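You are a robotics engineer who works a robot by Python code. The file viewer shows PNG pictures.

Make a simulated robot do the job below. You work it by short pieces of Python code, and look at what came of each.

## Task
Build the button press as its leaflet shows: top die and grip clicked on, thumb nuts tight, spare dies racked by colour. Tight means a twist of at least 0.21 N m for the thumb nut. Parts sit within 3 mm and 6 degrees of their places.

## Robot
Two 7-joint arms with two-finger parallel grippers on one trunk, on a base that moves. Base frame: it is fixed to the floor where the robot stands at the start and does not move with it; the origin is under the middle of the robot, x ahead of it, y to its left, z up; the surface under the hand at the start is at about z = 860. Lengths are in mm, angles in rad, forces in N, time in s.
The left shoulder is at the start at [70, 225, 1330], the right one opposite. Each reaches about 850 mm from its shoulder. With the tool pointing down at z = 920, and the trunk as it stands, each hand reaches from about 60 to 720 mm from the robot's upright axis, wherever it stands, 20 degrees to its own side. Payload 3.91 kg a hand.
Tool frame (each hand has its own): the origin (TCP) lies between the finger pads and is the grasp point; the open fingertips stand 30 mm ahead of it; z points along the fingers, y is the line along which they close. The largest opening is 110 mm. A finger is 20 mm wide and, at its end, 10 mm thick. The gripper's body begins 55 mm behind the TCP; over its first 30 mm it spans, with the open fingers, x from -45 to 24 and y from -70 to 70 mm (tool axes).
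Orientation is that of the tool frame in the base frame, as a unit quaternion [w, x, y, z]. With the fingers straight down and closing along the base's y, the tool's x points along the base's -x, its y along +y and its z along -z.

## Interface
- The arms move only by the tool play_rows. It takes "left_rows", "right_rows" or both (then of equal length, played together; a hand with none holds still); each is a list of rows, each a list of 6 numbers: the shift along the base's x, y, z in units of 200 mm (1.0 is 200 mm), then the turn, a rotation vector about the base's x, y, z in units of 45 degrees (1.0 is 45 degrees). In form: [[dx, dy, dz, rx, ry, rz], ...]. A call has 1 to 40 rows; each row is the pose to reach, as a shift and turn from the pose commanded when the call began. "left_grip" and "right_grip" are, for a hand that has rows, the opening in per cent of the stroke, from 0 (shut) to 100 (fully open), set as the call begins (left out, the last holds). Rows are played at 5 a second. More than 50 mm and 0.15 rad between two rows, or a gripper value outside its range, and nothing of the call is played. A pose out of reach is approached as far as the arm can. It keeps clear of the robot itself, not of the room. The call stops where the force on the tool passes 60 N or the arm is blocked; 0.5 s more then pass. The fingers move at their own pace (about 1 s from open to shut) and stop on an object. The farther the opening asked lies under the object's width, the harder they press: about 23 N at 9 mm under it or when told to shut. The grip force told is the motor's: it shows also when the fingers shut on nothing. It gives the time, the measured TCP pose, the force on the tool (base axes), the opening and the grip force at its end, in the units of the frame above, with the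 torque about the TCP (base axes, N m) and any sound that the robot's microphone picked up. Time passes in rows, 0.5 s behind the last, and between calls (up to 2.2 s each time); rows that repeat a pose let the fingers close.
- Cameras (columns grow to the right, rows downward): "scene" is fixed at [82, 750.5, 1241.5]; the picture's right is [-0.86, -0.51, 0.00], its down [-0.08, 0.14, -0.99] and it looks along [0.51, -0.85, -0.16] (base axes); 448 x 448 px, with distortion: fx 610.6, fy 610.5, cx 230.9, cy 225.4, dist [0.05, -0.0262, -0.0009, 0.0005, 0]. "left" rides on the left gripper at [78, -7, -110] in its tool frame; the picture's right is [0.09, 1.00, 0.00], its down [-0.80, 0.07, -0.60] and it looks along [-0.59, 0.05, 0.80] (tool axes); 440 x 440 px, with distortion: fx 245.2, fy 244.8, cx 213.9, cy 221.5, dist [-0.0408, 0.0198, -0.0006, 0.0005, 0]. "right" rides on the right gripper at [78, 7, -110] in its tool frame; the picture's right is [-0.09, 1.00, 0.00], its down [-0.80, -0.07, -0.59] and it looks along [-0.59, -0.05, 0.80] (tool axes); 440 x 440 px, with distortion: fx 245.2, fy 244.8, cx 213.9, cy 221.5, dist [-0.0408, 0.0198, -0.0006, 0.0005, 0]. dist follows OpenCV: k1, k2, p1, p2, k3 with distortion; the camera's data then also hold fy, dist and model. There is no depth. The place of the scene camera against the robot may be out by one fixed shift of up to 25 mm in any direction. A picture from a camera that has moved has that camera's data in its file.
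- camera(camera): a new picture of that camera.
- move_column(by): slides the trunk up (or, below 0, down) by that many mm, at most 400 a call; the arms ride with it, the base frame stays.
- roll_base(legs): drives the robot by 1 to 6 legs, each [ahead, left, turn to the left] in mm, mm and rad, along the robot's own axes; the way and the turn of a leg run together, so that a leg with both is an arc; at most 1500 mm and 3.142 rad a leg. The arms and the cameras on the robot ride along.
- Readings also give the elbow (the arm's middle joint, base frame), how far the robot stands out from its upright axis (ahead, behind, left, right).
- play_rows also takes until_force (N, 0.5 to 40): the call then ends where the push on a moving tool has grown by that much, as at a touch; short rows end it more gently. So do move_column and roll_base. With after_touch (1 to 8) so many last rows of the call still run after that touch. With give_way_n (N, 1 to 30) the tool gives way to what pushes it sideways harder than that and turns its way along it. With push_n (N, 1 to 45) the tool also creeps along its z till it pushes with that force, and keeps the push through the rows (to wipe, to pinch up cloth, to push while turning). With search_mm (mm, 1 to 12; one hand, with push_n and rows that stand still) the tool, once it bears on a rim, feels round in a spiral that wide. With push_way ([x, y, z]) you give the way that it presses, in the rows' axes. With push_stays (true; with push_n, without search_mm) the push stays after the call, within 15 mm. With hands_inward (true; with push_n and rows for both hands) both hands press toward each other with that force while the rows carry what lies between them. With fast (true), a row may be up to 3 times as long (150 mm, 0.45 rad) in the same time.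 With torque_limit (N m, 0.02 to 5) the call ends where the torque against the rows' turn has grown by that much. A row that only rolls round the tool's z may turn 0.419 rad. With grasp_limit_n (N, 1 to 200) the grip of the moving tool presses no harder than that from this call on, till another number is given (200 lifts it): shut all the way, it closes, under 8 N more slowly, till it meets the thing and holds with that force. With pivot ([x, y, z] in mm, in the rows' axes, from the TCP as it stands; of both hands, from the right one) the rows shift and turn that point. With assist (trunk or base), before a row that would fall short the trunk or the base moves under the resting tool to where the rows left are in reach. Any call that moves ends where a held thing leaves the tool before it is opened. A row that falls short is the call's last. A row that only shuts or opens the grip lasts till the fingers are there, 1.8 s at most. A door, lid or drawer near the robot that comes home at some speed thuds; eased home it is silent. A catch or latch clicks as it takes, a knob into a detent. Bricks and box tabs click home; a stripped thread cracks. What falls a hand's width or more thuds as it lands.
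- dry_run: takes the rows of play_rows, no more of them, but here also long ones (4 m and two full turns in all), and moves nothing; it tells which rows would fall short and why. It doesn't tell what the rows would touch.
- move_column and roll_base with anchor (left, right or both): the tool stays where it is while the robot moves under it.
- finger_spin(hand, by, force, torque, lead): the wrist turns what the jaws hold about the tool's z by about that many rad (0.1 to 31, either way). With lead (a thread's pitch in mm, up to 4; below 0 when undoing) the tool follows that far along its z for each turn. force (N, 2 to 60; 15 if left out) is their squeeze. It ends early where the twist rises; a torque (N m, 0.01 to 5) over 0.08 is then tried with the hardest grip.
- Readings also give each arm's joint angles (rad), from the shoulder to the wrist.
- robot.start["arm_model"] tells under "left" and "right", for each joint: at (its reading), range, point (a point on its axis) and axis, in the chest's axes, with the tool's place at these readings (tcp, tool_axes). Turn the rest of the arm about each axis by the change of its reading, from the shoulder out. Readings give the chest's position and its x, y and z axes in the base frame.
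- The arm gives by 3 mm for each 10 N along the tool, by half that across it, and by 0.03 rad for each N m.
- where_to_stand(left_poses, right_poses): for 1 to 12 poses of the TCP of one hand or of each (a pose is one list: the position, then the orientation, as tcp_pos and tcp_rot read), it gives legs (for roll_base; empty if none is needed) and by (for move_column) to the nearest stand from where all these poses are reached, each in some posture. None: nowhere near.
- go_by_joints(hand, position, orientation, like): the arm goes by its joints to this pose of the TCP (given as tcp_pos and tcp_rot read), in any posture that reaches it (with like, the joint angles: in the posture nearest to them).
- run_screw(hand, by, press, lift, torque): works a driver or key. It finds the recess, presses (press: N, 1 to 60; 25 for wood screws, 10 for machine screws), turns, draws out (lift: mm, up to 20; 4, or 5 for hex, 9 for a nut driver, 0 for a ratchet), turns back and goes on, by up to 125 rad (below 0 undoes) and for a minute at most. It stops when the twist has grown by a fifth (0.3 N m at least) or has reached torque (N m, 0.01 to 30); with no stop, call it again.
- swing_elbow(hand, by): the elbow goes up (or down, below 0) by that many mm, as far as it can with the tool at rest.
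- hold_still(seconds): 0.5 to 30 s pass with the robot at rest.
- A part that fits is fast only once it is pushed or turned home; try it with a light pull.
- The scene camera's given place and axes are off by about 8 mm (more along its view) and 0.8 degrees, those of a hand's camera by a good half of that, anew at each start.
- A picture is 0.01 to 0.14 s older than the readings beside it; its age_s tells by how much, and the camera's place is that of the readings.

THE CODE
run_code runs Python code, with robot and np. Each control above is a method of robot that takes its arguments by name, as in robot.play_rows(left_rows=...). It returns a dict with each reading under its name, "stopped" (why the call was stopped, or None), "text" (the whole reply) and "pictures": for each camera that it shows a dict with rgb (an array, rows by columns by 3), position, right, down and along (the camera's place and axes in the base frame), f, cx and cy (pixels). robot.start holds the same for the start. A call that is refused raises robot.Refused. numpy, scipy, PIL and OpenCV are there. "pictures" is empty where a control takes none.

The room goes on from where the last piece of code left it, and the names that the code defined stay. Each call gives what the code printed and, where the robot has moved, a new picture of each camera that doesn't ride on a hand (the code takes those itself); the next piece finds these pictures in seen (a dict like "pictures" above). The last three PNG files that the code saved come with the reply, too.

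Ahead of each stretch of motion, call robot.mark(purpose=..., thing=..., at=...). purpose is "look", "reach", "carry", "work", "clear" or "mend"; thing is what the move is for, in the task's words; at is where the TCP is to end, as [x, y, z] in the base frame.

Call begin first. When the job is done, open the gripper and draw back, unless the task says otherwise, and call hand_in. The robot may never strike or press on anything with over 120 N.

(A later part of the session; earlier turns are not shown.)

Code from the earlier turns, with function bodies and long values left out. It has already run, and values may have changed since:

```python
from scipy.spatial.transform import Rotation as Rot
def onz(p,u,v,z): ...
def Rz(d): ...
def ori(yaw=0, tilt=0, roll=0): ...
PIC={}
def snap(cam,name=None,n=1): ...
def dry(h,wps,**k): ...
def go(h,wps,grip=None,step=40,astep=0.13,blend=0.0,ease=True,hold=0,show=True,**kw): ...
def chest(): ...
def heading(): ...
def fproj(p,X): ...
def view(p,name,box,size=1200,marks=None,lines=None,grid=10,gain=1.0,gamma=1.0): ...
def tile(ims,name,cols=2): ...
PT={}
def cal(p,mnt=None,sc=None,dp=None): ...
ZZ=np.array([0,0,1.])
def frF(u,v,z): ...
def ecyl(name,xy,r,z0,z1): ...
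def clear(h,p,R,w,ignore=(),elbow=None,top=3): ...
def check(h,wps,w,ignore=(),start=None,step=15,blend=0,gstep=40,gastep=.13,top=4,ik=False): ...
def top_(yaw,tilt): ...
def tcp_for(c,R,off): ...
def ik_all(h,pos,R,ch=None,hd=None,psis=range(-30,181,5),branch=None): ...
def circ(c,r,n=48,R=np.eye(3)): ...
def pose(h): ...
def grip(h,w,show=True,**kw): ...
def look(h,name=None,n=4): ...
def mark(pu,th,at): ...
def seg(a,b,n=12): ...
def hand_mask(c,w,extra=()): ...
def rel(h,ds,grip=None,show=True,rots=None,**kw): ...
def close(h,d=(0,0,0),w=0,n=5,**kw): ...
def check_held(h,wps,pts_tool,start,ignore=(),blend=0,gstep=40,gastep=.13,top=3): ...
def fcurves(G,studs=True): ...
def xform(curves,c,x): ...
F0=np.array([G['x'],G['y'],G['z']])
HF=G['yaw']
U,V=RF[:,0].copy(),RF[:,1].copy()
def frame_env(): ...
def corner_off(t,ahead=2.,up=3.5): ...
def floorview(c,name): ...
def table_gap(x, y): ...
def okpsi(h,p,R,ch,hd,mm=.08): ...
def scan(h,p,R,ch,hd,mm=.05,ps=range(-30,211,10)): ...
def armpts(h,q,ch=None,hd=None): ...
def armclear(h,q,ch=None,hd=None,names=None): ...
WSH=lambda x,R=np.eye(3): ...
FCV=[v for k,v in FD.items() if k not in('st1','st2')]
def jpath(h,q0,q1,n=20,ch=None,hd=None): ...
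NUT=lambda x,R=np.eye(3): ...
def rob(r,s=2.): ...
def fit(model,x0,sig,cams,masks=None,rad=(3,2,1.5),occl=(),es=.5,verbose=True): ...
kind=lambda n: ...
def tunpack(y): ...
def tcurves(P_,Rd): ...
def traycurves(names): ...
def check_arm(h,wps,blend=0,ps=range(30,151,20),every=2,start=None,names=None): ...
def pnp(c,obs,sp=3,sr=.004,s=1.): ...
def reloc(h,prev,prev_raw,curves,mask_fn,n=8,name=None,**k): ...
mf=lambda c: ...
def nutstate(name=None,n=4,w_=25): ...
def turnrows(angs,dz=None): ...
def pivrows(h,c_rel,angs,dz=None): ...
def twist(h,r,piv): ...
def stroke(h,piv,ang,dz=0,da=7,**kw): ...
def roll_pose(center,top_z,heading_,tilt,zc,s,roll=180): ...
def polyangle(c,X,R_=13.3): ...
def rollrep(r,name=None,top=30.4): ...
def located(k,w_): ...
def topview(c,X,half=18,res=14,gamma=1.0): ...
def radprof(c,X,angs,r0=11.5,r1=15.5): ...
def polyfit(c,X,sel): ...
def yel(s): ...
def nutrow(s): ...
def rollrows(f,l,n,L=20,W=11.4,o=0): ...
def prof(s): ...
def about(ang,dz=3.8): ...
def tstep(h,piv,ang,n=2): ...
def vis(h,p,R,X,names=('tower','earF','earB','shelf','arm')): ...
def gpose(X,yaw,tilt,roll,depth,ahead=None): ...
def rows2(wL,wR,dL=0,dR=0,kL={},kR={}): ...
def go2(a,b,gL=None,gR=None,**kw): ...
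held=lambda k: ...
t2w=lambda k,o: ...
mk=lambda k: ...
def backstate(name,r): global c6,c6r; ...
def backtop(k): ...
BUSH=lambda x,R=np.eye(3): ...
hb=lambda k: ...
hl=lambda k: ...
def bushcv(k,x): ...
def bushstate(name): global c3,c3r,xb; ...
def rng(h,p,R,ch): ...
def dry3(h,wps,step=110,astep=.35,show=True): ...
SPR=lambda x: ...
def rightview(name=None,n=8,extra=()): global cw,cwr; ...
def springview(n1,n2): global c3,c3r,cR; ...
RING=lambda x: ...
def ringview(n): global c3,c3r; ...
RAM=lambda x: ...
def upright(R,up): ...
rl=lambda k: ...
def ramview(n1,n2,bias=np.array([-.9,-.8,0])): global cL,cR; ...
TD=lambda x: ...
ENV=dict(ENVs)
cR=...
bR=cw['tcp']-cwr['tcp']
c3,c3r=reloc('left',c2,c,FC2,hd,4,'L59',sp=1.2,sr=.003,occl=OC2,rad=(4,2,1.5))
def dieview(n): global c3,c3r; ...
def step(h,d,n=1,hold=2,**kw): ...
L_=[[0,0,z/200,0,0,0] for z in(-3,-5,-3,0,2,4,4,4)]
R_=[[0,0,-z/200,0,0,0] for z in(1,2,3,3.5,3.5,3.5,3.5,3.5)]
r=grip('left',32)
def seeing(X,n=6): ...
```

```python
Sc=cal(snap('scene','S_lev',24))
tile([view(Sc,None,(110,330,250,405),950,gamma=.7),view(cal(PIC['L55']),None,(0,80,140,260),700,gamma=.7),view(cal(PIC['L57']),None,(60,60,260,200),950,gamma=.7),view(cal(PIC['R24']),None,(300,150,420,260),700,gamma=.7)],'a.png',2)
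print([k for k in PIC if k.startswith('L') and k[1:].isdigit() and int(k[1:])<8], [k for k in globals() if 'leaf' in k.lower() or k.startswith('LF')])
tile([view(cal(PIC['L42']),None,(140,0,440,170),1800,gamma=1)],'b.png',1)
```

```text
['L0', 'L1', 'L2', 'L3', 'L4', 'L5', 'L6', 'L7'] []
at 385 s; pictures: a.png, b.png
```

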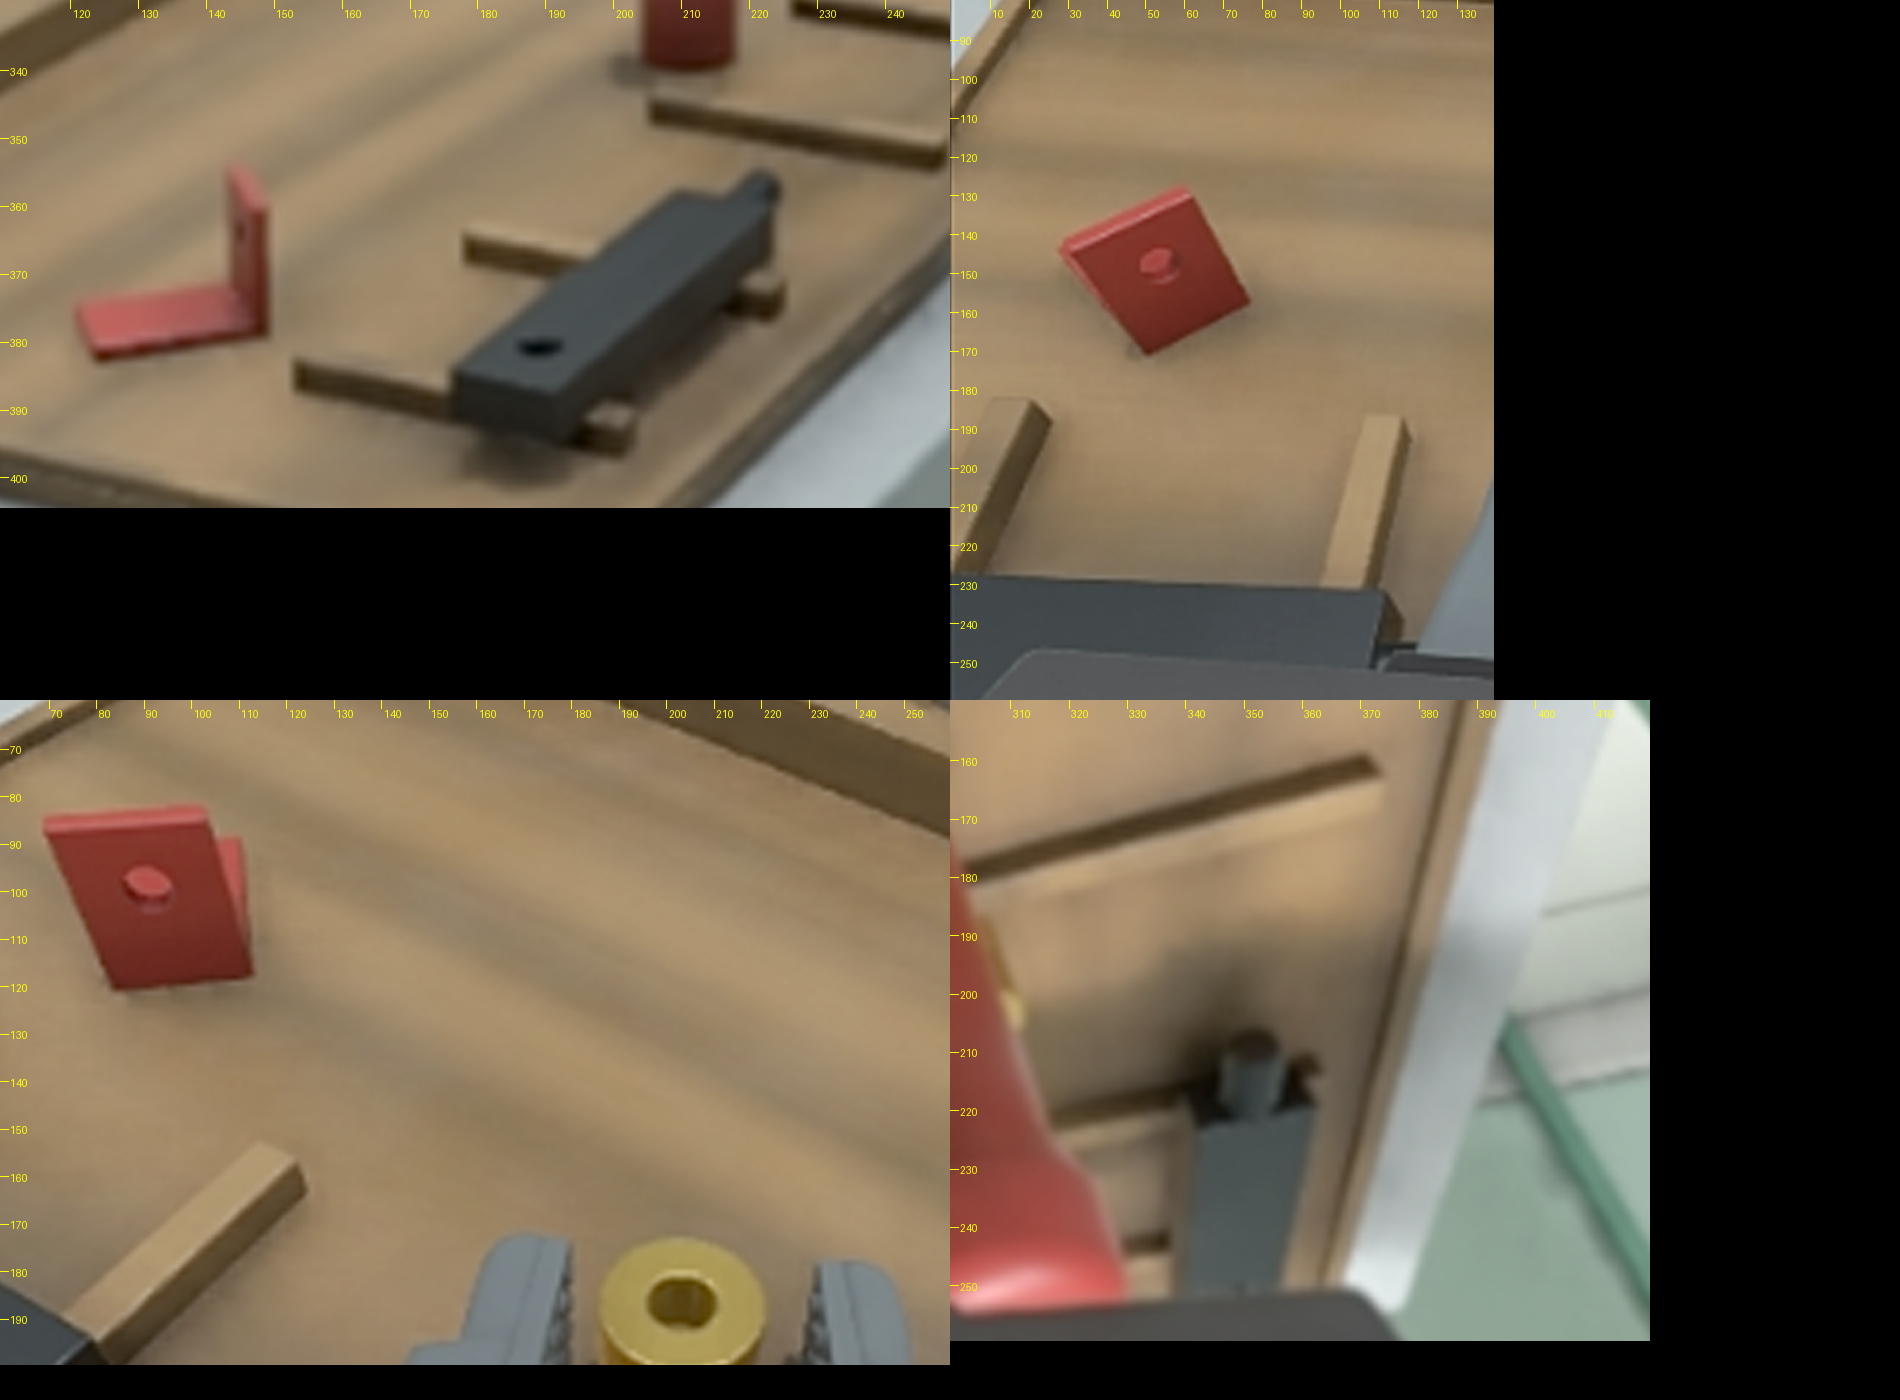

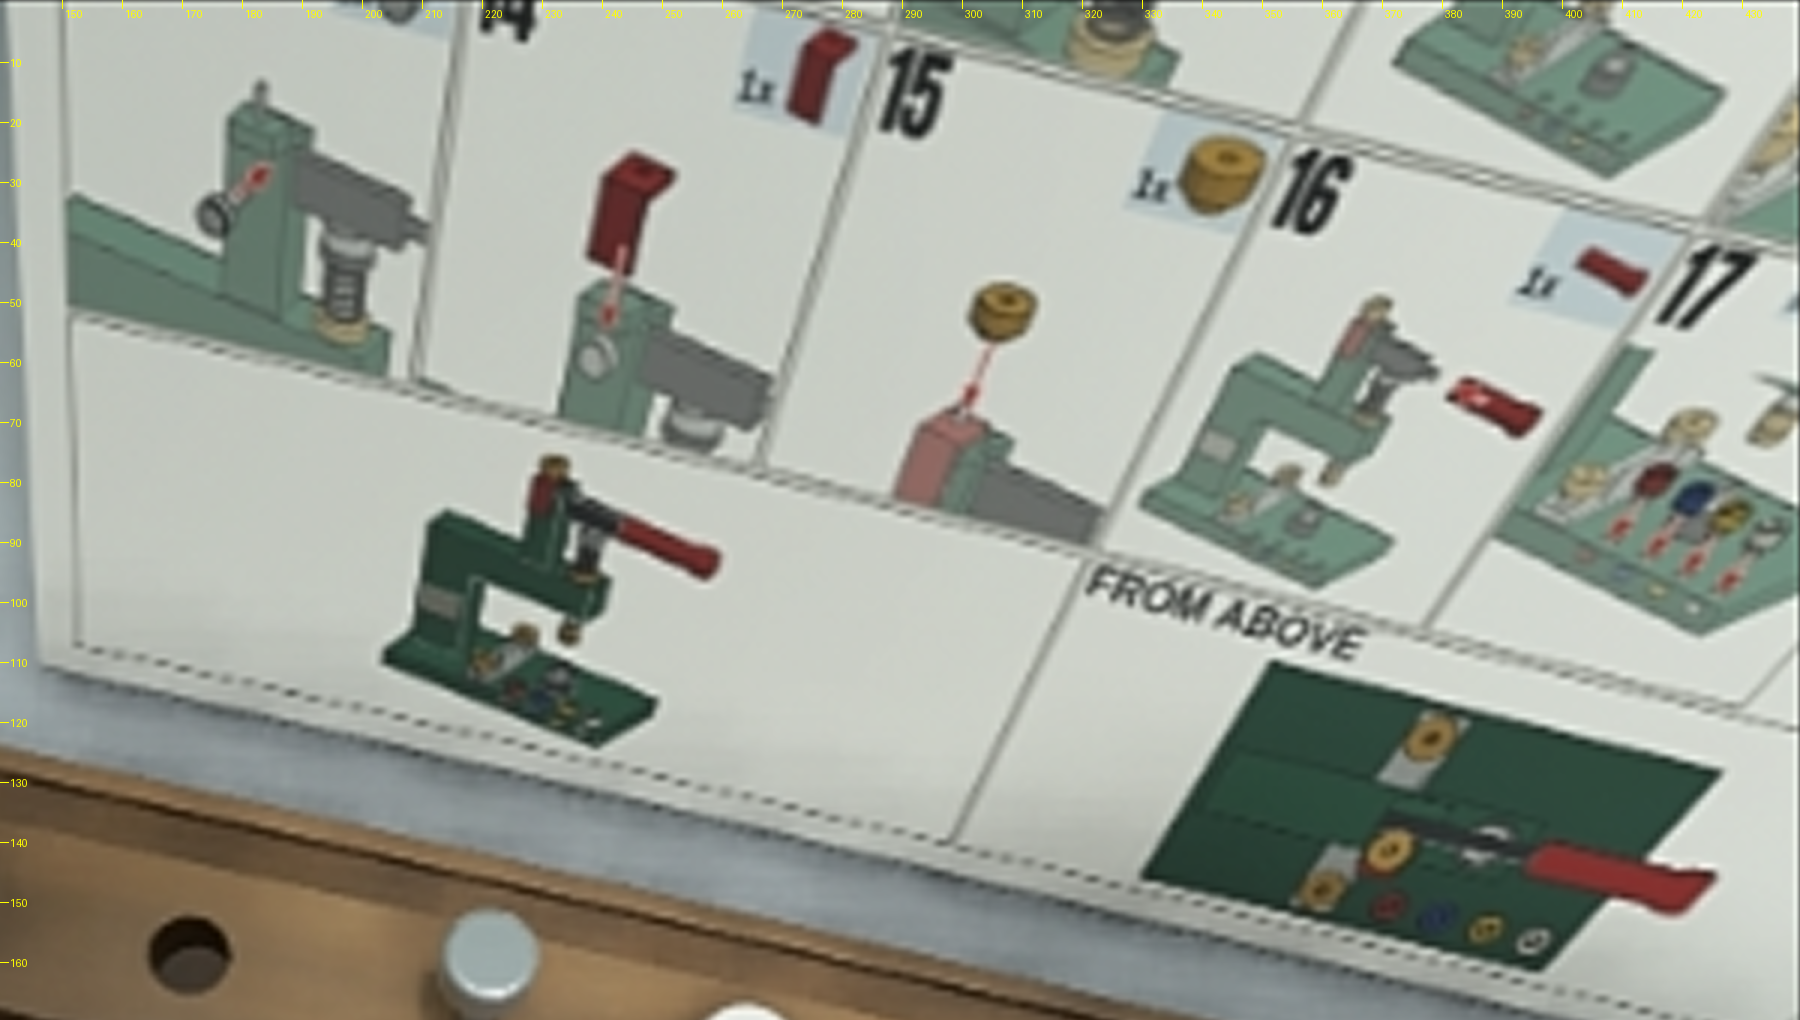

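```python
ecyl('tdieP',frF(0,0,0),10.8,F0[2]+65,F0[2]+85)
ENV['ramH']=('c',frF(0,0,192),13.6,6.)
le=(PT['lev1']+PT['lev4'])/2;la=(PT['lev2']+PT['lev3'])/2-le;print(np.linalg.norm(la),(PT['levh']-le)@la/np.linalg.norm(la));la[2]=0;la/=np.linalg.norm(la)
yl=np.degrees(np.arctan2(-la[1],-la[0]));Rg=ori(yl,0);pg=le+la*5.5;pg[2]=904.5;print(yl,pg)
Rp=np.c_[-U,ZZ,V];pp=frF(27.5,0,210.3)-V*25
print(rng('left',pg,Rg,chest()),'|',rng('left',pp,Rp,chest()),clear('left',pp,Rp,29,top=3))
p,R=pose('left')
wA=[(p-R[:,2]*[1,1,0]*50-ZZ*4,R),([545,-400,985],top_(-20,66)),([575,-270,1030],top_(-10,50)),([590,-120,1050],top_(25,25)),([540,20,1010],top_(80,5)),(pg+ZZ*50,Rg)]
check('left',wA,42,blend=.6);dry('left',wA,blend=.6)
for mid in([([560,20,1040],ori(yl,0)),([610,-170,1090],Rot.from_rotvec(la*np.radians(-45)).as_matrix()@ori(yl,0)),([545,-350,1120],Rp),([545,-510,1125],Rp)],):
    dry3('left',wA+[(pg,Rg),(pg+ZZ*60,Rg)]+mid+[(pp+ZZ*35,Rp),(pp,Rp),(pp-V*50,Rp)],step=80)
```

```text
100.08823431587258 83.8531273822583
-83.60810657938775 [514.73384596  47.44929066 904.5       ]
-10..10 100..120  | -20..20 90..110  [(1.4, 'finger', 'ringP'), (4.0, 'finger', 'ramH'), (7.3, 'finger', 'springP')]
clear [(4.6, 'finger', 'arm', [591.0, -466.0, 972.0]), (11.9, 'finger', 'tdieP', [591.0, -466.0, 972.0]), (13.8, 'finger', 'ramS', [591.0, -466.0, 972.0]), (20.7, 'finger', 'grip', [560.0, -36.0, 1026.0])]
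24 left hand would fall short: row 3, 4, 5, 6, 7, 8, 9, 10, 11, 12, 13, 14, 15, 16, 17, 18, 19, 20, 21, 22, 23, 24 (row 3: joint 5, 7 at its end (1 is at the shoulder); short by 38.0 mm and 0.105 rad; another posture of the arm reaches the last pose; with assist the robot looks for a place from which the rows are in reach)
21 left hand would fall short: row 1, 2, 3, 4, 5, 6, 7, 8, 9, 10, 11, 12, 13, 18, 19, 21 (row 1: joint 5, 7 at its end (1 is at the shoulder); short by 9.0 mm and 0.017 rad; the last pose is in reach with the trunk moved by -400.0 mm; with assist the robot looks
at 385 s; pictures: scene
```

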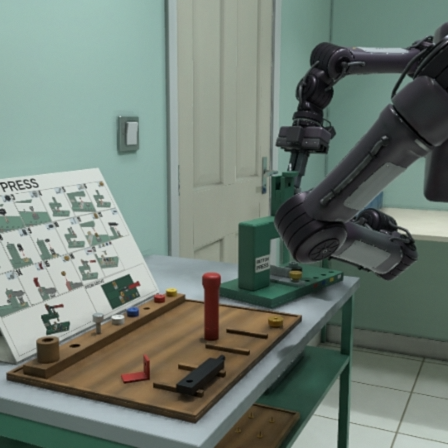

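```python
ch0=chest()
Ppin=frF(-52,-27,211)
for dx,dy in((0,0),(-80,0),(-80,-60),(-120,0),(-120,-60),(-160,-40)):
    ch=ch0+[dx,dy,0];print('== d',dx,dy)
    print('  lever',rng('left',pg,Rg,ch),'|',rng('left',pp+ZZ*30,Rp,ch),'|',rng('left',pp,Rp,ch),'|',rng('left',pp-V*45,Rp,ch))
    print('  pin pick',[(t,rng('left',*gpose(PT['pin'],10,t,0,8,8),ch)) for t in(0,15)],'place',[(t,[rng('left',tcp_for(Ppin-V*s,top_(HF,t),[0,0,22]),top_(HF,t),ch) for s in(0,45)]) for t in(90,75)])
    print('  right: nutA',rng('right',PT['nutA']+ZZ*22,ori(50,0),ch),'grip',[(t,rng('right',*gpose(PT['grip'],55,t,0,25,5),ch)) for t in(0,25,45)])
```

```text
== d 0 0
  lever -10..10 100..120  | -20..10 90..110  | -20..20 90..110  | -20..10 90..110 
  pin pick [(0, '0..0 120..140 '), (15, '80..130 ')] place [(90, ['-20..20 90..130 ', '-20..10 ']), (75, ['-20..0 60..120 ', '-20..-10 60..120 '])]
  right: nutA 0..10 100..130  grip [(0, '-'), (25, '30..130 '), (45, '-10..140 ')]
== d -80 0
  lever -10..10 100..130  | 0..50  | 0..50 100..100  | -20..30 100..110 
  pin pick [(0, '0..0 '), (15, '30..140 ')] place [(90, ['-20..0 110..120 ', '-20..10 90..130 ']), (75, ['-20..20 80..100 140..140 ', '-20..20 80..80 '])]
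  right: nutA 0..0 100..140  grip [(0, '-'), (25, '30..140 '), (45, '0..150 ')]
== d -80 -60
  lever -10..10 100..130  | -20..50  | -20..50 120..120  | -20..30 100..130 
  pin pick [(0, '0..0 '), (15, '30..150 ')] place [(90, ['-20..0 120..120 ', '-20..10 100..130 ']), (75, ['-20..20 70..150 ', '-20..30 '])]
  right: nutA - grip [(0, '-'), (25, '-'), (45, '10..130 ')]
== d -120 0
  lever -10..10 100..130  | 10..120  | 0..120  | -10..50 
  pin pick [(0, '-'), (15, '0..0 ')] place [(90, ['-20..0 50..80 110..140 ', '-20..0 110..130 ']), (75, ['-10..10 50..150 ', '-20..30 90..90 140..150 '])]
  right: nutA 110..140  grip [(0, '-'), (25, '40..130 '), (45, '0..150 ')]
== d -120 -60
  lever -10..10 100..130  | -10..140  | -10..140  | -20..50 120..120 
  pin pick [(0, '-'), (15, '-')] place [(90, ['-20..0 40..80 140..140 ', '-20..0 110..120 ']), (75, ['-20..10 50..150 ', '-20..20 70..90 110..150 '])]
  right: nutA - grip [(0, '-'), (25, '-'), (45, '20..130 ')]
== d -160 -40
  lever -10..10 100..140  | 0..140  | 0..140  | -10..130 
  pin pick [(0, '-'), (15, '-')] place [(90, ['-20..-10 40..150 ', '-20..0 50..70 130..130 ']), (75, ['-10..0 40..150 ', '-20..10 50..150 '])]
  right: nutA - grip [(0, '-'), (25, '-'), (45, '20..140 ')]
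at 385 s; pictures: none, as the robot has not moved
```

```python
import itertools,time
def wid(h,p,R,ch,hd):
    ps=[x[0] for x in ik_all(h,p,R,ch,hd,range(0,151,15),'A') if x[2]>.08];best=cur=0;last=None
    for a in ps:
        cur=cur+1 if last is not None and a==last+15 else 1;best=max(best,cur);last=a
    return best
Rk=top_(HF,75)
poses=[('pinpick',*gpose(PT['pin'],15,15,0,8,8)),('levback',pp-V*40+ZZ*25,Rp),('pinback',tcp_for(Ppin-V*45,Rk,[0,0,22]),Rk),('lev',pp,Rp),('pin',tcp_for(Ppin,Rk,[0,0,22]),Rk),('levpick',pg,Rg)]
res=[];t0=time.time();h0=heading()
for dx,dy,dz,dh in itertools.product((0,-60,-120),(0,-80,-160),(-150,0,100,160),(0,-20)):
    ch=ch0+[dx,dy,dz];sc=[]
    for nm,p_,R_ in poses:
        w_=wid('left',p_,R_,ch,h0+dh);sc.append(w_)
        if w_<2: break
    if len(sc)==len(poses): res.append((min(sc),sum(sc),dx,dy,dz,dh,sc))
print(time.time()-t0)
for x in sorted(res,reverse=True)[:14]: print(x)
```

```text
10.496309041976929
(2, 22, 0, -80, 100, 0, [10, 2, 2, 2, 2, 4])
(2, 20, -60, 0, 0, 0, [8, 2, 3, 3, 2, 2])
(2, 20, -60, -80, 0, 0, [8, 3, 2, 3, 2, 2])
(1, 20, -120, 0, 0, -20, [8, 3, 3, 3, 2, 1])
(1, 19, -120, -80, 0, -20, [8, 3, 2, 3, 2, 1])
at 385 s; pictures: none, as the robot has not moved
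```

```python
def levposes(tau,cov=15.0,dep=11.0):
    """fingers' lowest edge lies cov from the body's stub end and dep under its top face"""
    Rg=ori(yl,tau);cor=le+la*cov-ZZ*dep;pg=tcp_for(cor,Rg,[10,0,30])
    A=np.c_[la,np.cross(ZZ,la),ZZ];B=np.c_[-U,np.cross(-V,-U),-V]   # lever axes on the tray and in the press
    M=B@A.T;hole0=le+la*84-ZZ*6.2;Rp=M@Rg;pp=frF(-52,0,210.5)+M@(pg-hole0);return pg,Rg,pp,Rp,M
for tau in(0,15,22,30):
    pg,Rg,pp,Rp,M=levposes(tau,14);z_=Rp[:,2]
    print(tau,Rp[:,1].round(2),rng('left',pg,Rg,ch0),'|',rng('left',pp+ZZ*35,Rp,ch0),'|',rng('left',pp,Rp,ch0),'|',rng('left',pp-z_*45,Rp,ch0),clear('left',pp,Rp,29,top=3))
```

```text
0 [-0. -0.  1.] -10..10 100..120  | -10..10 80..110  | -20..20 90..110  | -20..10 90..110  [(1.8, 'finger', 'ringP'), (4.4, 'finger', 'ramH'), (7.8, 'finger', 'springP')]
15 [-0. -0.  1.] 90..110  | -20..60  | -20..60  | -20..40 100..130  [(0.0, 'finger', 'ringP'), (2.6, 'finger', 'ramH'), (6.6, 'finger', 'springP')]
22 [-0. -0.  1.] 90..110  | -20..140  | -20..90  | -20..60  [(0.0, 'finger', 'ringP'), (1.3, 'finger', 'ramH'), (5.6, 'finger', 'springP')]
30 [-0. -0.  1.] 90..110  | -20..130 150..150  | -20..120  | -20..90  [(-0.3, 'finger', 'ramH'), (0.0, 'finger', 'ringP'), (3.1, 'finger', 'springP')]
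at 385 s; pictures: none, as the robot has not moved
```

```python
TAU=22;pg,Rg,pp,Rp,M=levposes(TAU,11.5);print(clear('left',pp,Rp,28,top=3),clear('left',pg,Rg,40,ignore=['lever'],top=3))
p,R=pose('left');b=R[:,2]*[1,1,0];b/=np.linalg.norm(b)
out=[(p-b*22-ZZ*7,top_(-18,70)),([545,-430,955],top_(-23,66)),([570,-300,1005],top_(-22,64))]
def slerp(A,B,t): return Rot.from_rotvec(Rot.from_matrix(B@A.T).as_rotvec()*t).as_matrix()@A
R0=out[-1][1]
for mids in([([630,-160,1050],slerp(R0,Rg,.3)),([580,20,1030],slerp(R0,Rg,.75))],[([640,-160,1050],top_(-10,45)),([610,10,1040],top_(40,15)),([540,50,990],slerp(top_(60,5),Rg,.7))]):
    wA=out+mids+[(pg+ZZ*55,Rg),(pg+ZZ*40,Rg)]
    check('left',wA,42,blend=.6);dry('left',wA,blend=.6)
    back=[(pg,Rg),(pg+ZZ*60,Rg),([580,10,1050],slerp(Rg,Rp,.2)),([610,-170,1110],slerp(Rg,Rp,.6)),([550,-350,1135],slerp(Rg,Rp,.9)),([560,-490,1135],Rp),(pp+ZZ*40,Rp),(pp,Rp),(pp-Rp[:,2]*45,Rp)]
    dry3('left',wA+back,step=80)
```

```text
[(1.2, 'finger', 'ringP'), (3.6, 'finger', 'ramH'), (7.0, 'finger', 'springP')] [(7.8, 'finger', 'tray'), (13.8, 'finger', 'table'), (53.6, 'body', 'keeper')]
clear [(5.5, 'finger', 'arm', [594.0, -467.0, 970.0]), (10.5, 'finger', 'tdieP', [594.0, -467.0, 970.0]), (12.9, 'finger', 'ramS', [594.0, -467.0, 970.0]), (22.4, 'finger', 'grip', [603.0, -62.0, 1039.0])]
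26 every row is in reach
21 left hand would fall short: row 16, 17, 18, 19, 20, 21 (row 16: joint 4, 5 at its end (1 is at the shoulder); short by 11.0 mm and 0.017 rad; another posture of the arm reaches the last pose; with assist the robot looks for a place from which the rows are in r
clear [(5.6, 'finger', 'arm', [593.0, -467.0, 970.0]), (10.6, 'finger', 'tdieP', [593.0, -467.0, 970.0]), (13.0, 'finger', 'ramS', [593.0, -467.0, 970.0]), (24.5, 'finger', 'column', [593.0, -253.0, 1020.0])]
28 every row is in reach
23 left hand would fall short: row 18, 19, 20, 21, 22, 23 (row 18: joint 4 at its end (1 is at the shoulder); short by 64.0 mm and 0.175 rad; another posture of the arm reaches the last pose; with assist the robot looks for a place from which the rows are in reac
at 385 s; pictures: scene
```

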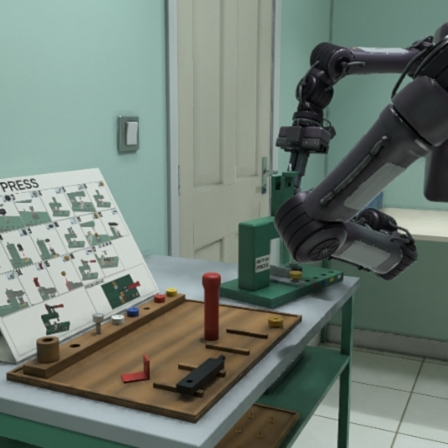

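```python
mids=[([630,-160,1050],slerp(R0,Rg,.3)),([580,20,1035],slerp(R0,Rg,.75))]
wA=out+mids+[(pg+ZZ*55,Rg),(pg+ZZ*38,Rg)]
pR,RR=pose('right');pw=frF(112,0,262)+[-1,3,0];Rw=ori(81,25)
wR=[(pR+ZZ*24,RR),(pw+ZZ*8,Rw)]
a,b_=rows2(wA,wR,0,0,dict(blend=.6),dict(step=25,blend=.4));t=robot.dry_run(left_rows=a,right_rows=b_)['text'];print(t)
if t.startswith('every'):
    mark('reach','lever',pg);r=go2(a,b_,42,48)
    c=look('left','L68',4);cw,cwr=cR,dict(cR,tcp=cR['tcp']-bR)
    cR=rightview('R52',16,extra=[np.vstack([circ(frF(0,0,z),17,12) for z in(150,200)])])
    def LEV(o,a,t,L_=100,W_=24,T_=12.4,hole=84):
        n=np.cross(t,a);P=lambda s,w,z=0:o+a*s+n*w+t*z
        return [seg(P(2,W_/2),P(L_-2,W_/2),24),seg(P(2,-W_/2),P(L_-2,-W_/2),24),seg(P(0,-W_/2+1),P(0,W_/2-1),8),seg(P(L_,-W_/2+1),P(L_,W_/2-1),8),circ(P(hole,0),4.3,20,np.c_[a,n,t])]
    tile([view(c,None,(120,0,300,270),1000,lines=[fproj(c,k) for k in LEV(le,la,ZZ)],gamma=.6),view(cR,None,(165,110,265,262),1000,gamma=.7,lines=[fproj(cR,k) for k in FCV[9:]])],'a.png')
```

```text
every row is in reach
t=391.2 stop=None left p=[514.46053218  54.25159695 943.83953453] z=[ 0.039 -0.374 -0.927] x=[-0.104  0.921 -0.376] F=[-0.2, 0.3, 0.5] M=[-0.02, -0.03, -0.02] w=41.7 gf=0.1 q=[0.62, 1.54, -0.9, 1.89, -1.18, 0.25, 0.36]
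  >> left joints allow a turn about the tool's z of: [3.316, -2.618]
  >> right joints allow a turn about the tool's z of: [1.92, -4.014]
t=391.2 stop=None right p=[ 610.6944604  -587.53287999 1141.42517802] z=[ 0.057  0.409 -0.911] x=[-0.147 -0.899 -0.413] F=[0.1, 0.1, 0.0] M=[0.01, -0.04, 0.0] w=48.5 gf=0.1 q=[2.32, 1.4, -2.03, 2.06, -1.41, 0.5, 0.99]
  >> left joints allow a turn about the tool's z of: [3.316, -2.618]
  >> right joints allow a turn about the tool's z of: [1.92, -4.014]
at 391 s; pictures: scene, a.png
```

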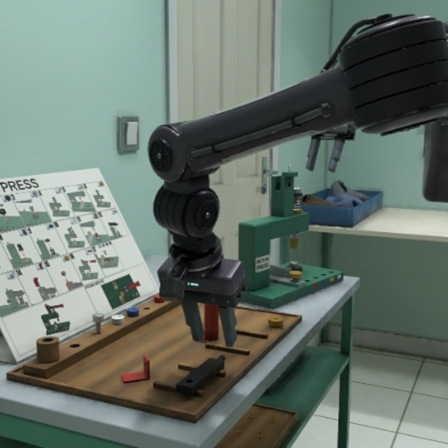

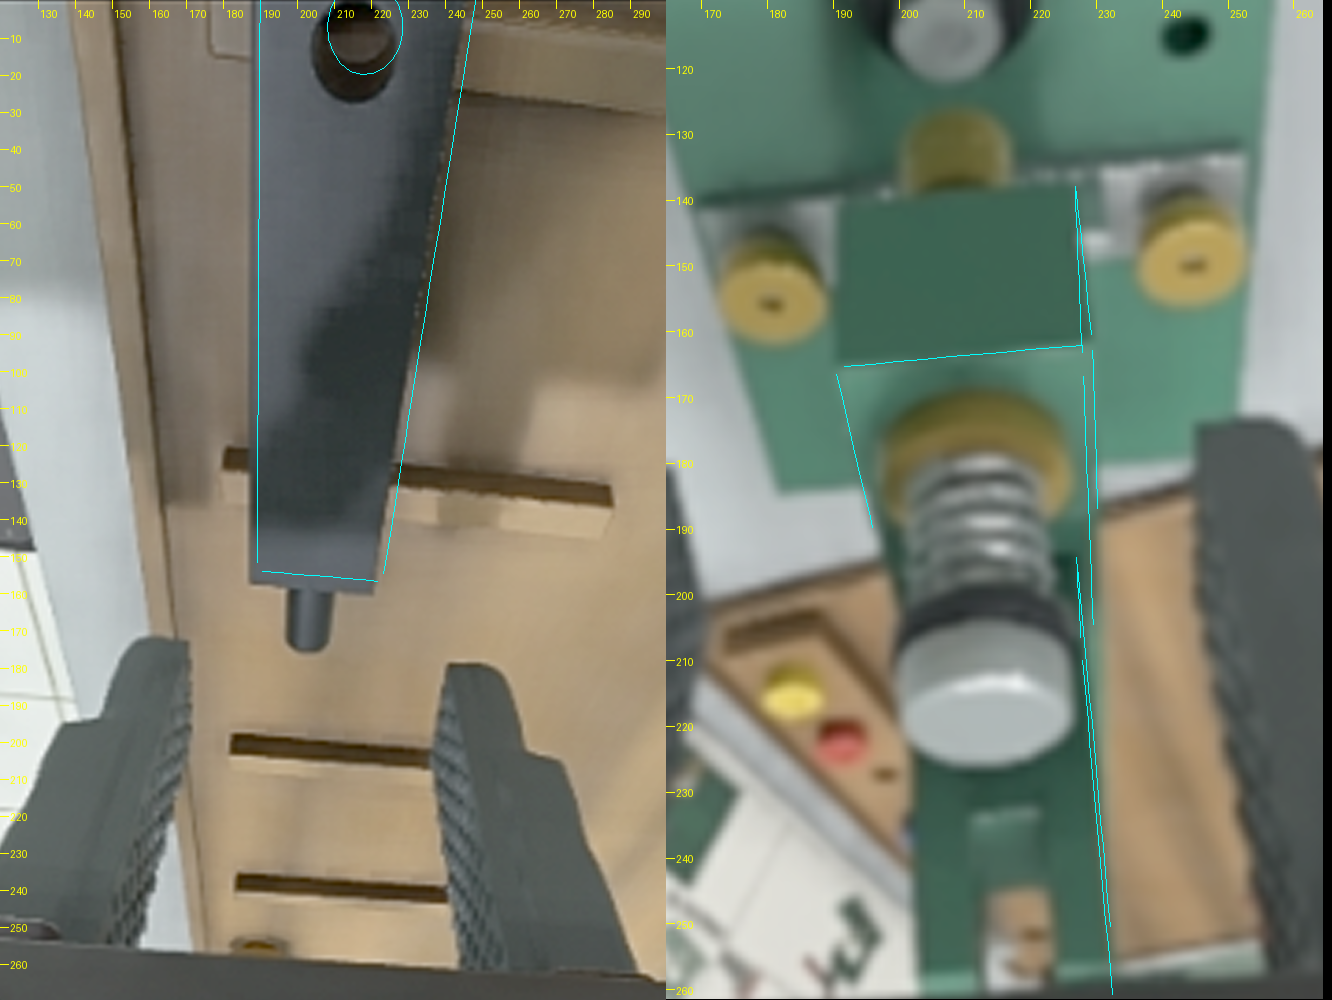

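```python
def levm(x):
    a=Rz(x[3])@la;return LEV(le+x[:3],a,ZZ,W_=x[4],hole=x[5])
xl=fit(lambda x:[k for i,k in enumerate(levm(x)) if i!=3],np.array([-1,-2.5,0,0,23.8,83.]),[3,3,.7,1.5,.5,3],[c],[hand_mask(c,42)],rad=(5,3,1.5));print(xl)
le2=le+xl[:3];la2=Rz(xl[3])@la
tile([view(c,None,(175,0,255,60),900,lines=[fproj(c,k) for k in levm(xl)],gamma=.6),view(c,None,(170,115,250,185),900,lines=[fproj(c,k) for k in levm(xl)],gamma=.6)],'a.png')
for uv in((224.5,128),(224.5,132.5),(222,141)): print(onz(c,*uv,872)-le2,(onz(c,*uv,872)-le2)@la2)
print('stub end',(onz(c,202.5,175.5,le2[2]-6.2+5)-le2)@la2,np.linalg.norm(onz(c,197.5,165,le2[2]-6.2)-onz(c,209,165.8,le2[2]-6.2)))
```

```text
fit n 59 med 0.16 x [-1.311 -3.597  0.217 -0.301 23.964 84.463] sd [0.212 0.724 0.658 0.187 0.202 0.569]
[-1.31078965 -3.59686943  0.21656206 -0.30084075 23.96398563 84.4630256 ]
[ 10.85946399  19.21663976 -12.97741532] 17.955868102236312
[ 11.73580367  15.56541719 -12.97741532] 14.23227106019533
[ 11.71045391   7.88151677 -12.97741532] 6.594439732765286
stub end -19.070363203787547 8.946690981491622
at 391 s; pictures: a.png
```

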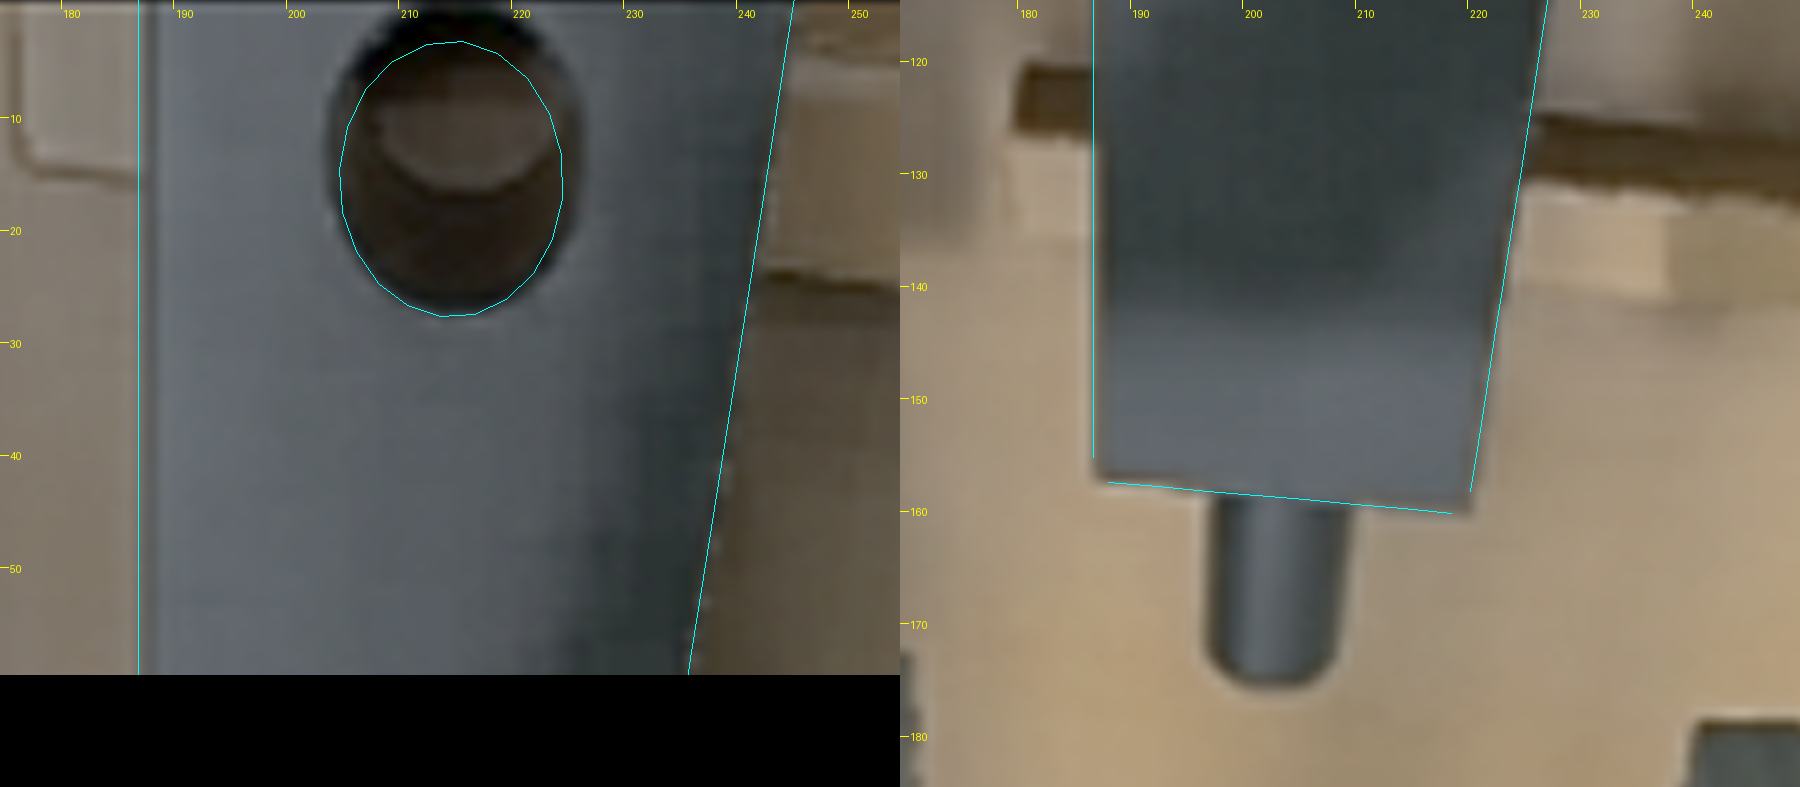

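```python
le,la=le2,la2;yl=np.degrees(np.arctan2(-la[1],-la[0]));pg,Rg,pp,Rp,M=levposes(TAU,11.5,11)
mark('reach','lever',pg)
r=go('left',[(pg+ZZ*20,Rg),(pg+ZZ*6,Rg)],step=16)
def levfit(c,w,x0=None):
    x=fit(lambda x:[k for i,k in enumerate(LEV(le+x[:3],Rz(x[3])@la,ZZ)) if i<3],np.zeros(4) if x0 is None else x0,[2,2,.5,1],[c],[hand_mask(c,w)],rad=(5,3,1.5),verbose=False);return x
c3=look('left','L69',4);x=levfit(c3,42);e=pg+x[:3]-c3['tcp'];print(x,e)
r=rel('left',[e*[1,1,0]-ZZ*z for z in(2,4,5.5,7,8.5)],until_force=3.5)
c3=look('left','L70',4);x=levfit(c3,42,x);e=pg+x[:3]-c3['tcp'];print(x,e)
view(c3,'a.png',(140,100,270,230),900,lines=[fproj(c3,k) for k in LEV(le+x[:3],Rz(x[3])@la,ZZ)],gamma=.6)
```

```text
t=392.3 stop=None left p=[511.59677479  52.65601936 912.4168236 ] z=[ 0.038 -0.374 -0.926] x=[-0.103  0.921 -0.376] F=[0.3, -0.4, 0.2] M=[0.0, -0.02, 0.0] w=41.7 gf=0.1 q=[0.57, 1.5, -0.93, 1.85, -1.11, 0.21, 0.33]
  >> left joints allow a turn about the tool's z of: [3.316, -2.618]
[-0.94596284 -0.42786943 -0.20253467  0.03745192] [-0.06853293 -1.19228231 -6.88596925]
t=393.9 stop=stopped in row 5 (left hand): the force on the tool changed by as much as was asked; the commanded pose now lies on the row's line, as far along as the tool got left p=[512.63654339  50.02345452 904.96537183] z=[ 0.039 -0.375 -0.926] x=[-0.104  0.92  -0.377] F=[-0.5, 0.3, -0.1] M=[0.01, 0.01, 0.0] w=41.7 gf=0.0 q=[0.56, 1.49, -0.94, 1.84, -1.1, 0.2, 0.32]
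  >> left joints allow a turn about the tool's z of: [3.316, -2.618]
  >> stopped in row 5 (left hand): the force on the tool changed by as much as was asked; the commanded pose now lies on the row's line, as far along as the tool got
[ 0.35197507 -1.36650004 -0.32821368  0.07170326] [0.24304684 0.77917352 0.72362077]
at 394 s; pictures: scene, a.png
```

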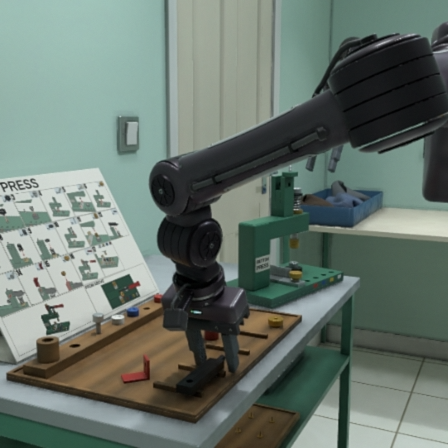

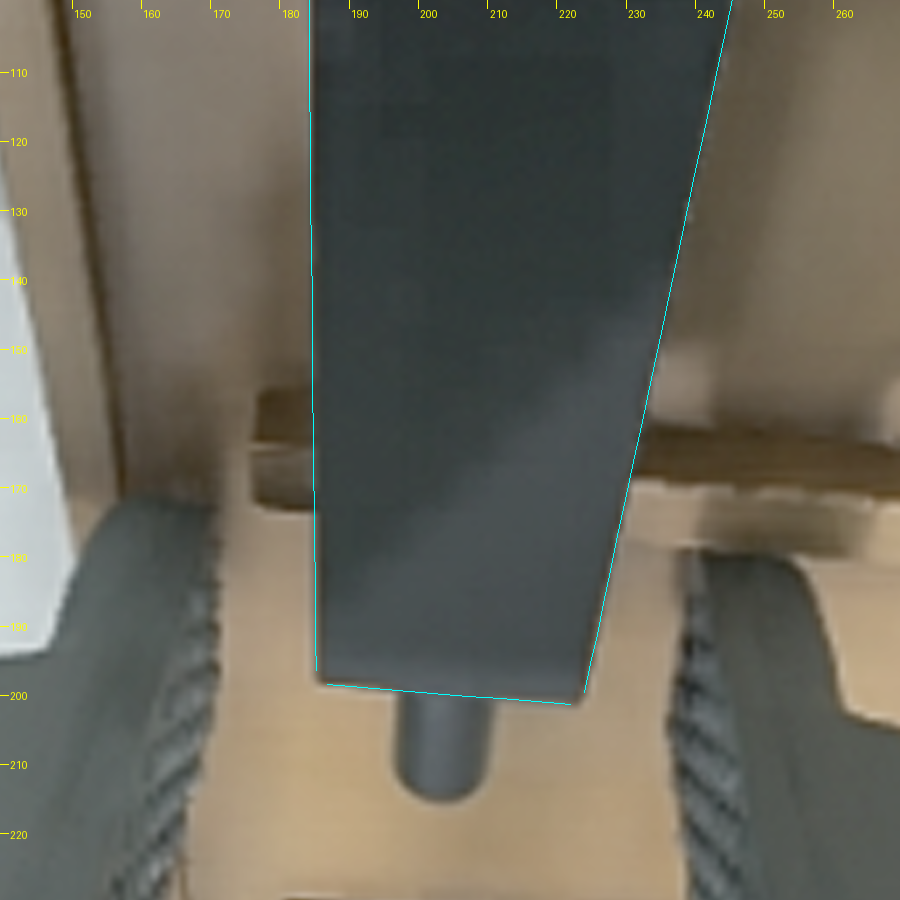

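```python
r=close('left',la*1.6+ZZ*.4,n=6)
c4=look('left','g_lever',4);x=levfit(c4,24,x)
a4=Rz(x[3])@la;lo_t=c4['R'].T@(le+x[:3]-c4['tcp']);la_t=c4['R'].T@a4;lt_t=c4['R'].T@ZZ;print(x,lo_t,la_t,lt_t)
ENV.pop('lever',None)
mark('carry','lever',pp)
r=rel('left',[ZZ*4,ZZ*14,ZZ*30,ZZ*45])
c5=look('left','L71',4)
hlev=lambda k:LEV(t2w(k,lo_t),k['R']@la_t,k['R']@lt_t,hole=85)
Sx=cal(snap('scene','S_lev2',8))
tile([view(c5,None,(130,0,300,230),1000,lines=[fproj(c5,k) for k in hlev(c5)],gamma=.6),view(Sx,None,(160,300,250,380),900,lines=[fproj(Sx,k) for k in hlev(c5)],gamma=.6)],'a.png')
```

```text
t=395.2 stop=None left p=[511.97479215  50.07681119 905.63473856] z=[ 0.04  -0.381 -0.924] x=[-0.098  0.918 -0.383] F=[0.2, -4.4, 1.6] M=[-0.05, 0.01, 0.02] w=23.7 gf=22.7 q=[0.56, 1.5, -0.94, 1.84, -1.09, 0.21, 0.31]
  >> left joints allow a turn about the tool's z of: [3.316, -2.618]
[-0.10733513 -2.478956   -0.11742623 -0.40052333] [-4.89345876  0.00031852 24.42150802] [ 0.92375394  0.00740723 -0.38291487] [-0.38291981 -0.00079572 -0.92378124]
t=396.5 stop=None left p=[511.22918132  54.02524646 950.61306349] z=[ 0.041 -0.38  -0.924] x=[-0.098  0.919 -0.382] F=[-0.4, -0.8, -2.2] M=[-0.1, 0.02, -0.01] w=23.7 gf=22.9 q=[0.61, 1.57, -0.88, 1.91, -1.17, 0.27, 0.36]
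  >> left joints allow a turn about the tool's z of: [3.316, -2.618]
at 397 s; pictures: scene, a.png
```

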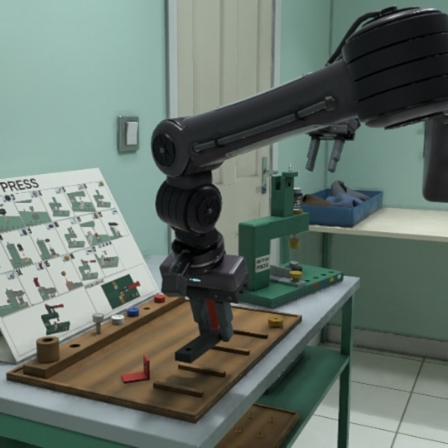

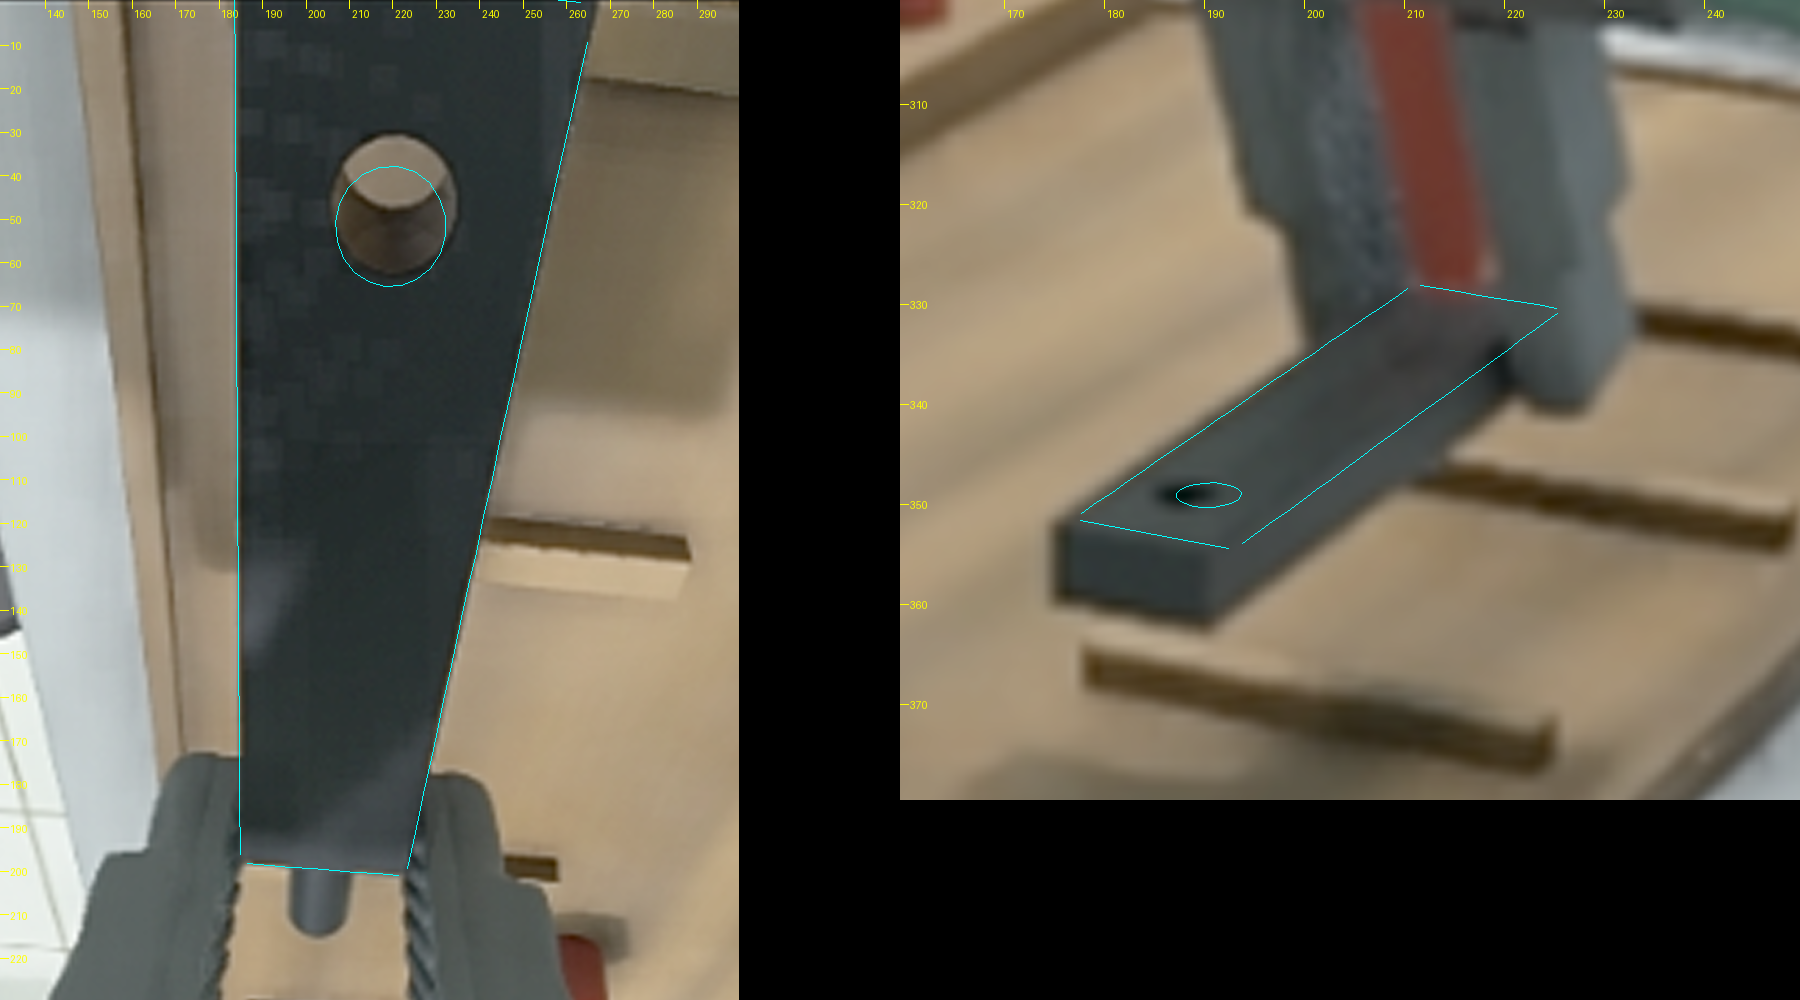

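```python
def levhand(k,x):
    Rr=Rot.from_rotvec([0,x[3],0]).as_matrix()@Rot.from_rotvec(lt_t*x[4]).as_matrix()
    return lo_t+x[:3],Rr@la_t,Rr@lt_t
def levcv(k,x):
    o,a,t=levhand(k,x);o,a,t=t2w(k,o),k['R']@a,k['R']@t;n=np.cross(t,a)
    return LEV(o,a,t,L_=98,hole=x[5])[:3]+[circ(o+a*x[5],x[6],28,np.c_[a,n,t])]
xh=fit(lambda x:levcv(c5,x),np.array([0,0,0,0,0,86.5,4.9]),[1.5,.5,1.5,.03,.01,1.5,.3],[c5],[hand_mask(c5,23)],rad=(3,2,1.5));print(xh)
def levtarget(xh,hole=None):
    o,a,t=levhand(c5,xh);A=np.c_[a,np.cross(t,a),t];B=np.c_[-U,np.cross(-V,-U),-V];R_=B@A.T
    return tcp_for(frF(-52,0,210.5) if hole is None else hole,R_,o+a*xh[5]-t*6.2),R_
pp,Rp=levtarget(xh);print(pp,clear('left',pp,Rp,28,top=3))
o,a,t=levhand(c5,xh);n=np.cross(t,a);lpts=np.array([o+a*s+n*w+t*z for s in np.arange(-19,103,6.) for w in((-12,12) if s>-1 else(-4.5,4.5)) for z in(0,-12.4)])
p,R=pose('left')
wL=[([560,40,1030],slerp(R,Rp,.12)),([660,-160,1150],slerp(R,Rp,.5)),([655,-350,1210],slerp(R,Rp,.85)),([612,-492,1190],Rp),(pp+ZZ*62,Rp),(pp+ZZ*48,Rp)]
check('left',wL,24,blend=.6);check_held('left',wL,lpts,start=(p,R),blend=.6,ignore=['tray','table']);dry('left',wL+[(pp,Rp),(pp-Rp[:,2]*45,Rp)],blend=.6)
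```

```text
fit n 68 med 0.11 x [-0.027 -0.002 -0.023 -0.    -0.    86.539  4.728] sd [0.599 0.212 0.909 0.01  0.003 0.898 0.066]
[-0.02661788 -0.00216135 -0.02326703 -0.00047518 -0.00047335 86.53938145  4.72837887]
[ 600.14055022 -495.66551708 1092.03905661] [(3.4, 'finger', 'ringP'), (5.9, 'finger', 'ramH'), (8.6, 'finger', 'springP')]
clear [(30.2, 'body', 'shelf', [612.0, -487.0, 1185.0]), (32.5, 'finger', 'st3', [627.0, -443.0, 1197.0]), (33.9, 'body', 'st3', [619.0, -468.0, 1193.0]), (34.1, 'finger', 'ramH', [600.0, -496.0, 1140.0])]
held [(8.5, 'shelf', [600.0, -496.0, 1140.0]), (9.5, 'st3', [600.0, -496.0, 1140.0]), (17.5, 'earB', [600.0, -496.0, 1140.0])]
23 every row is in reach
at 397 s; pictures: scene
```

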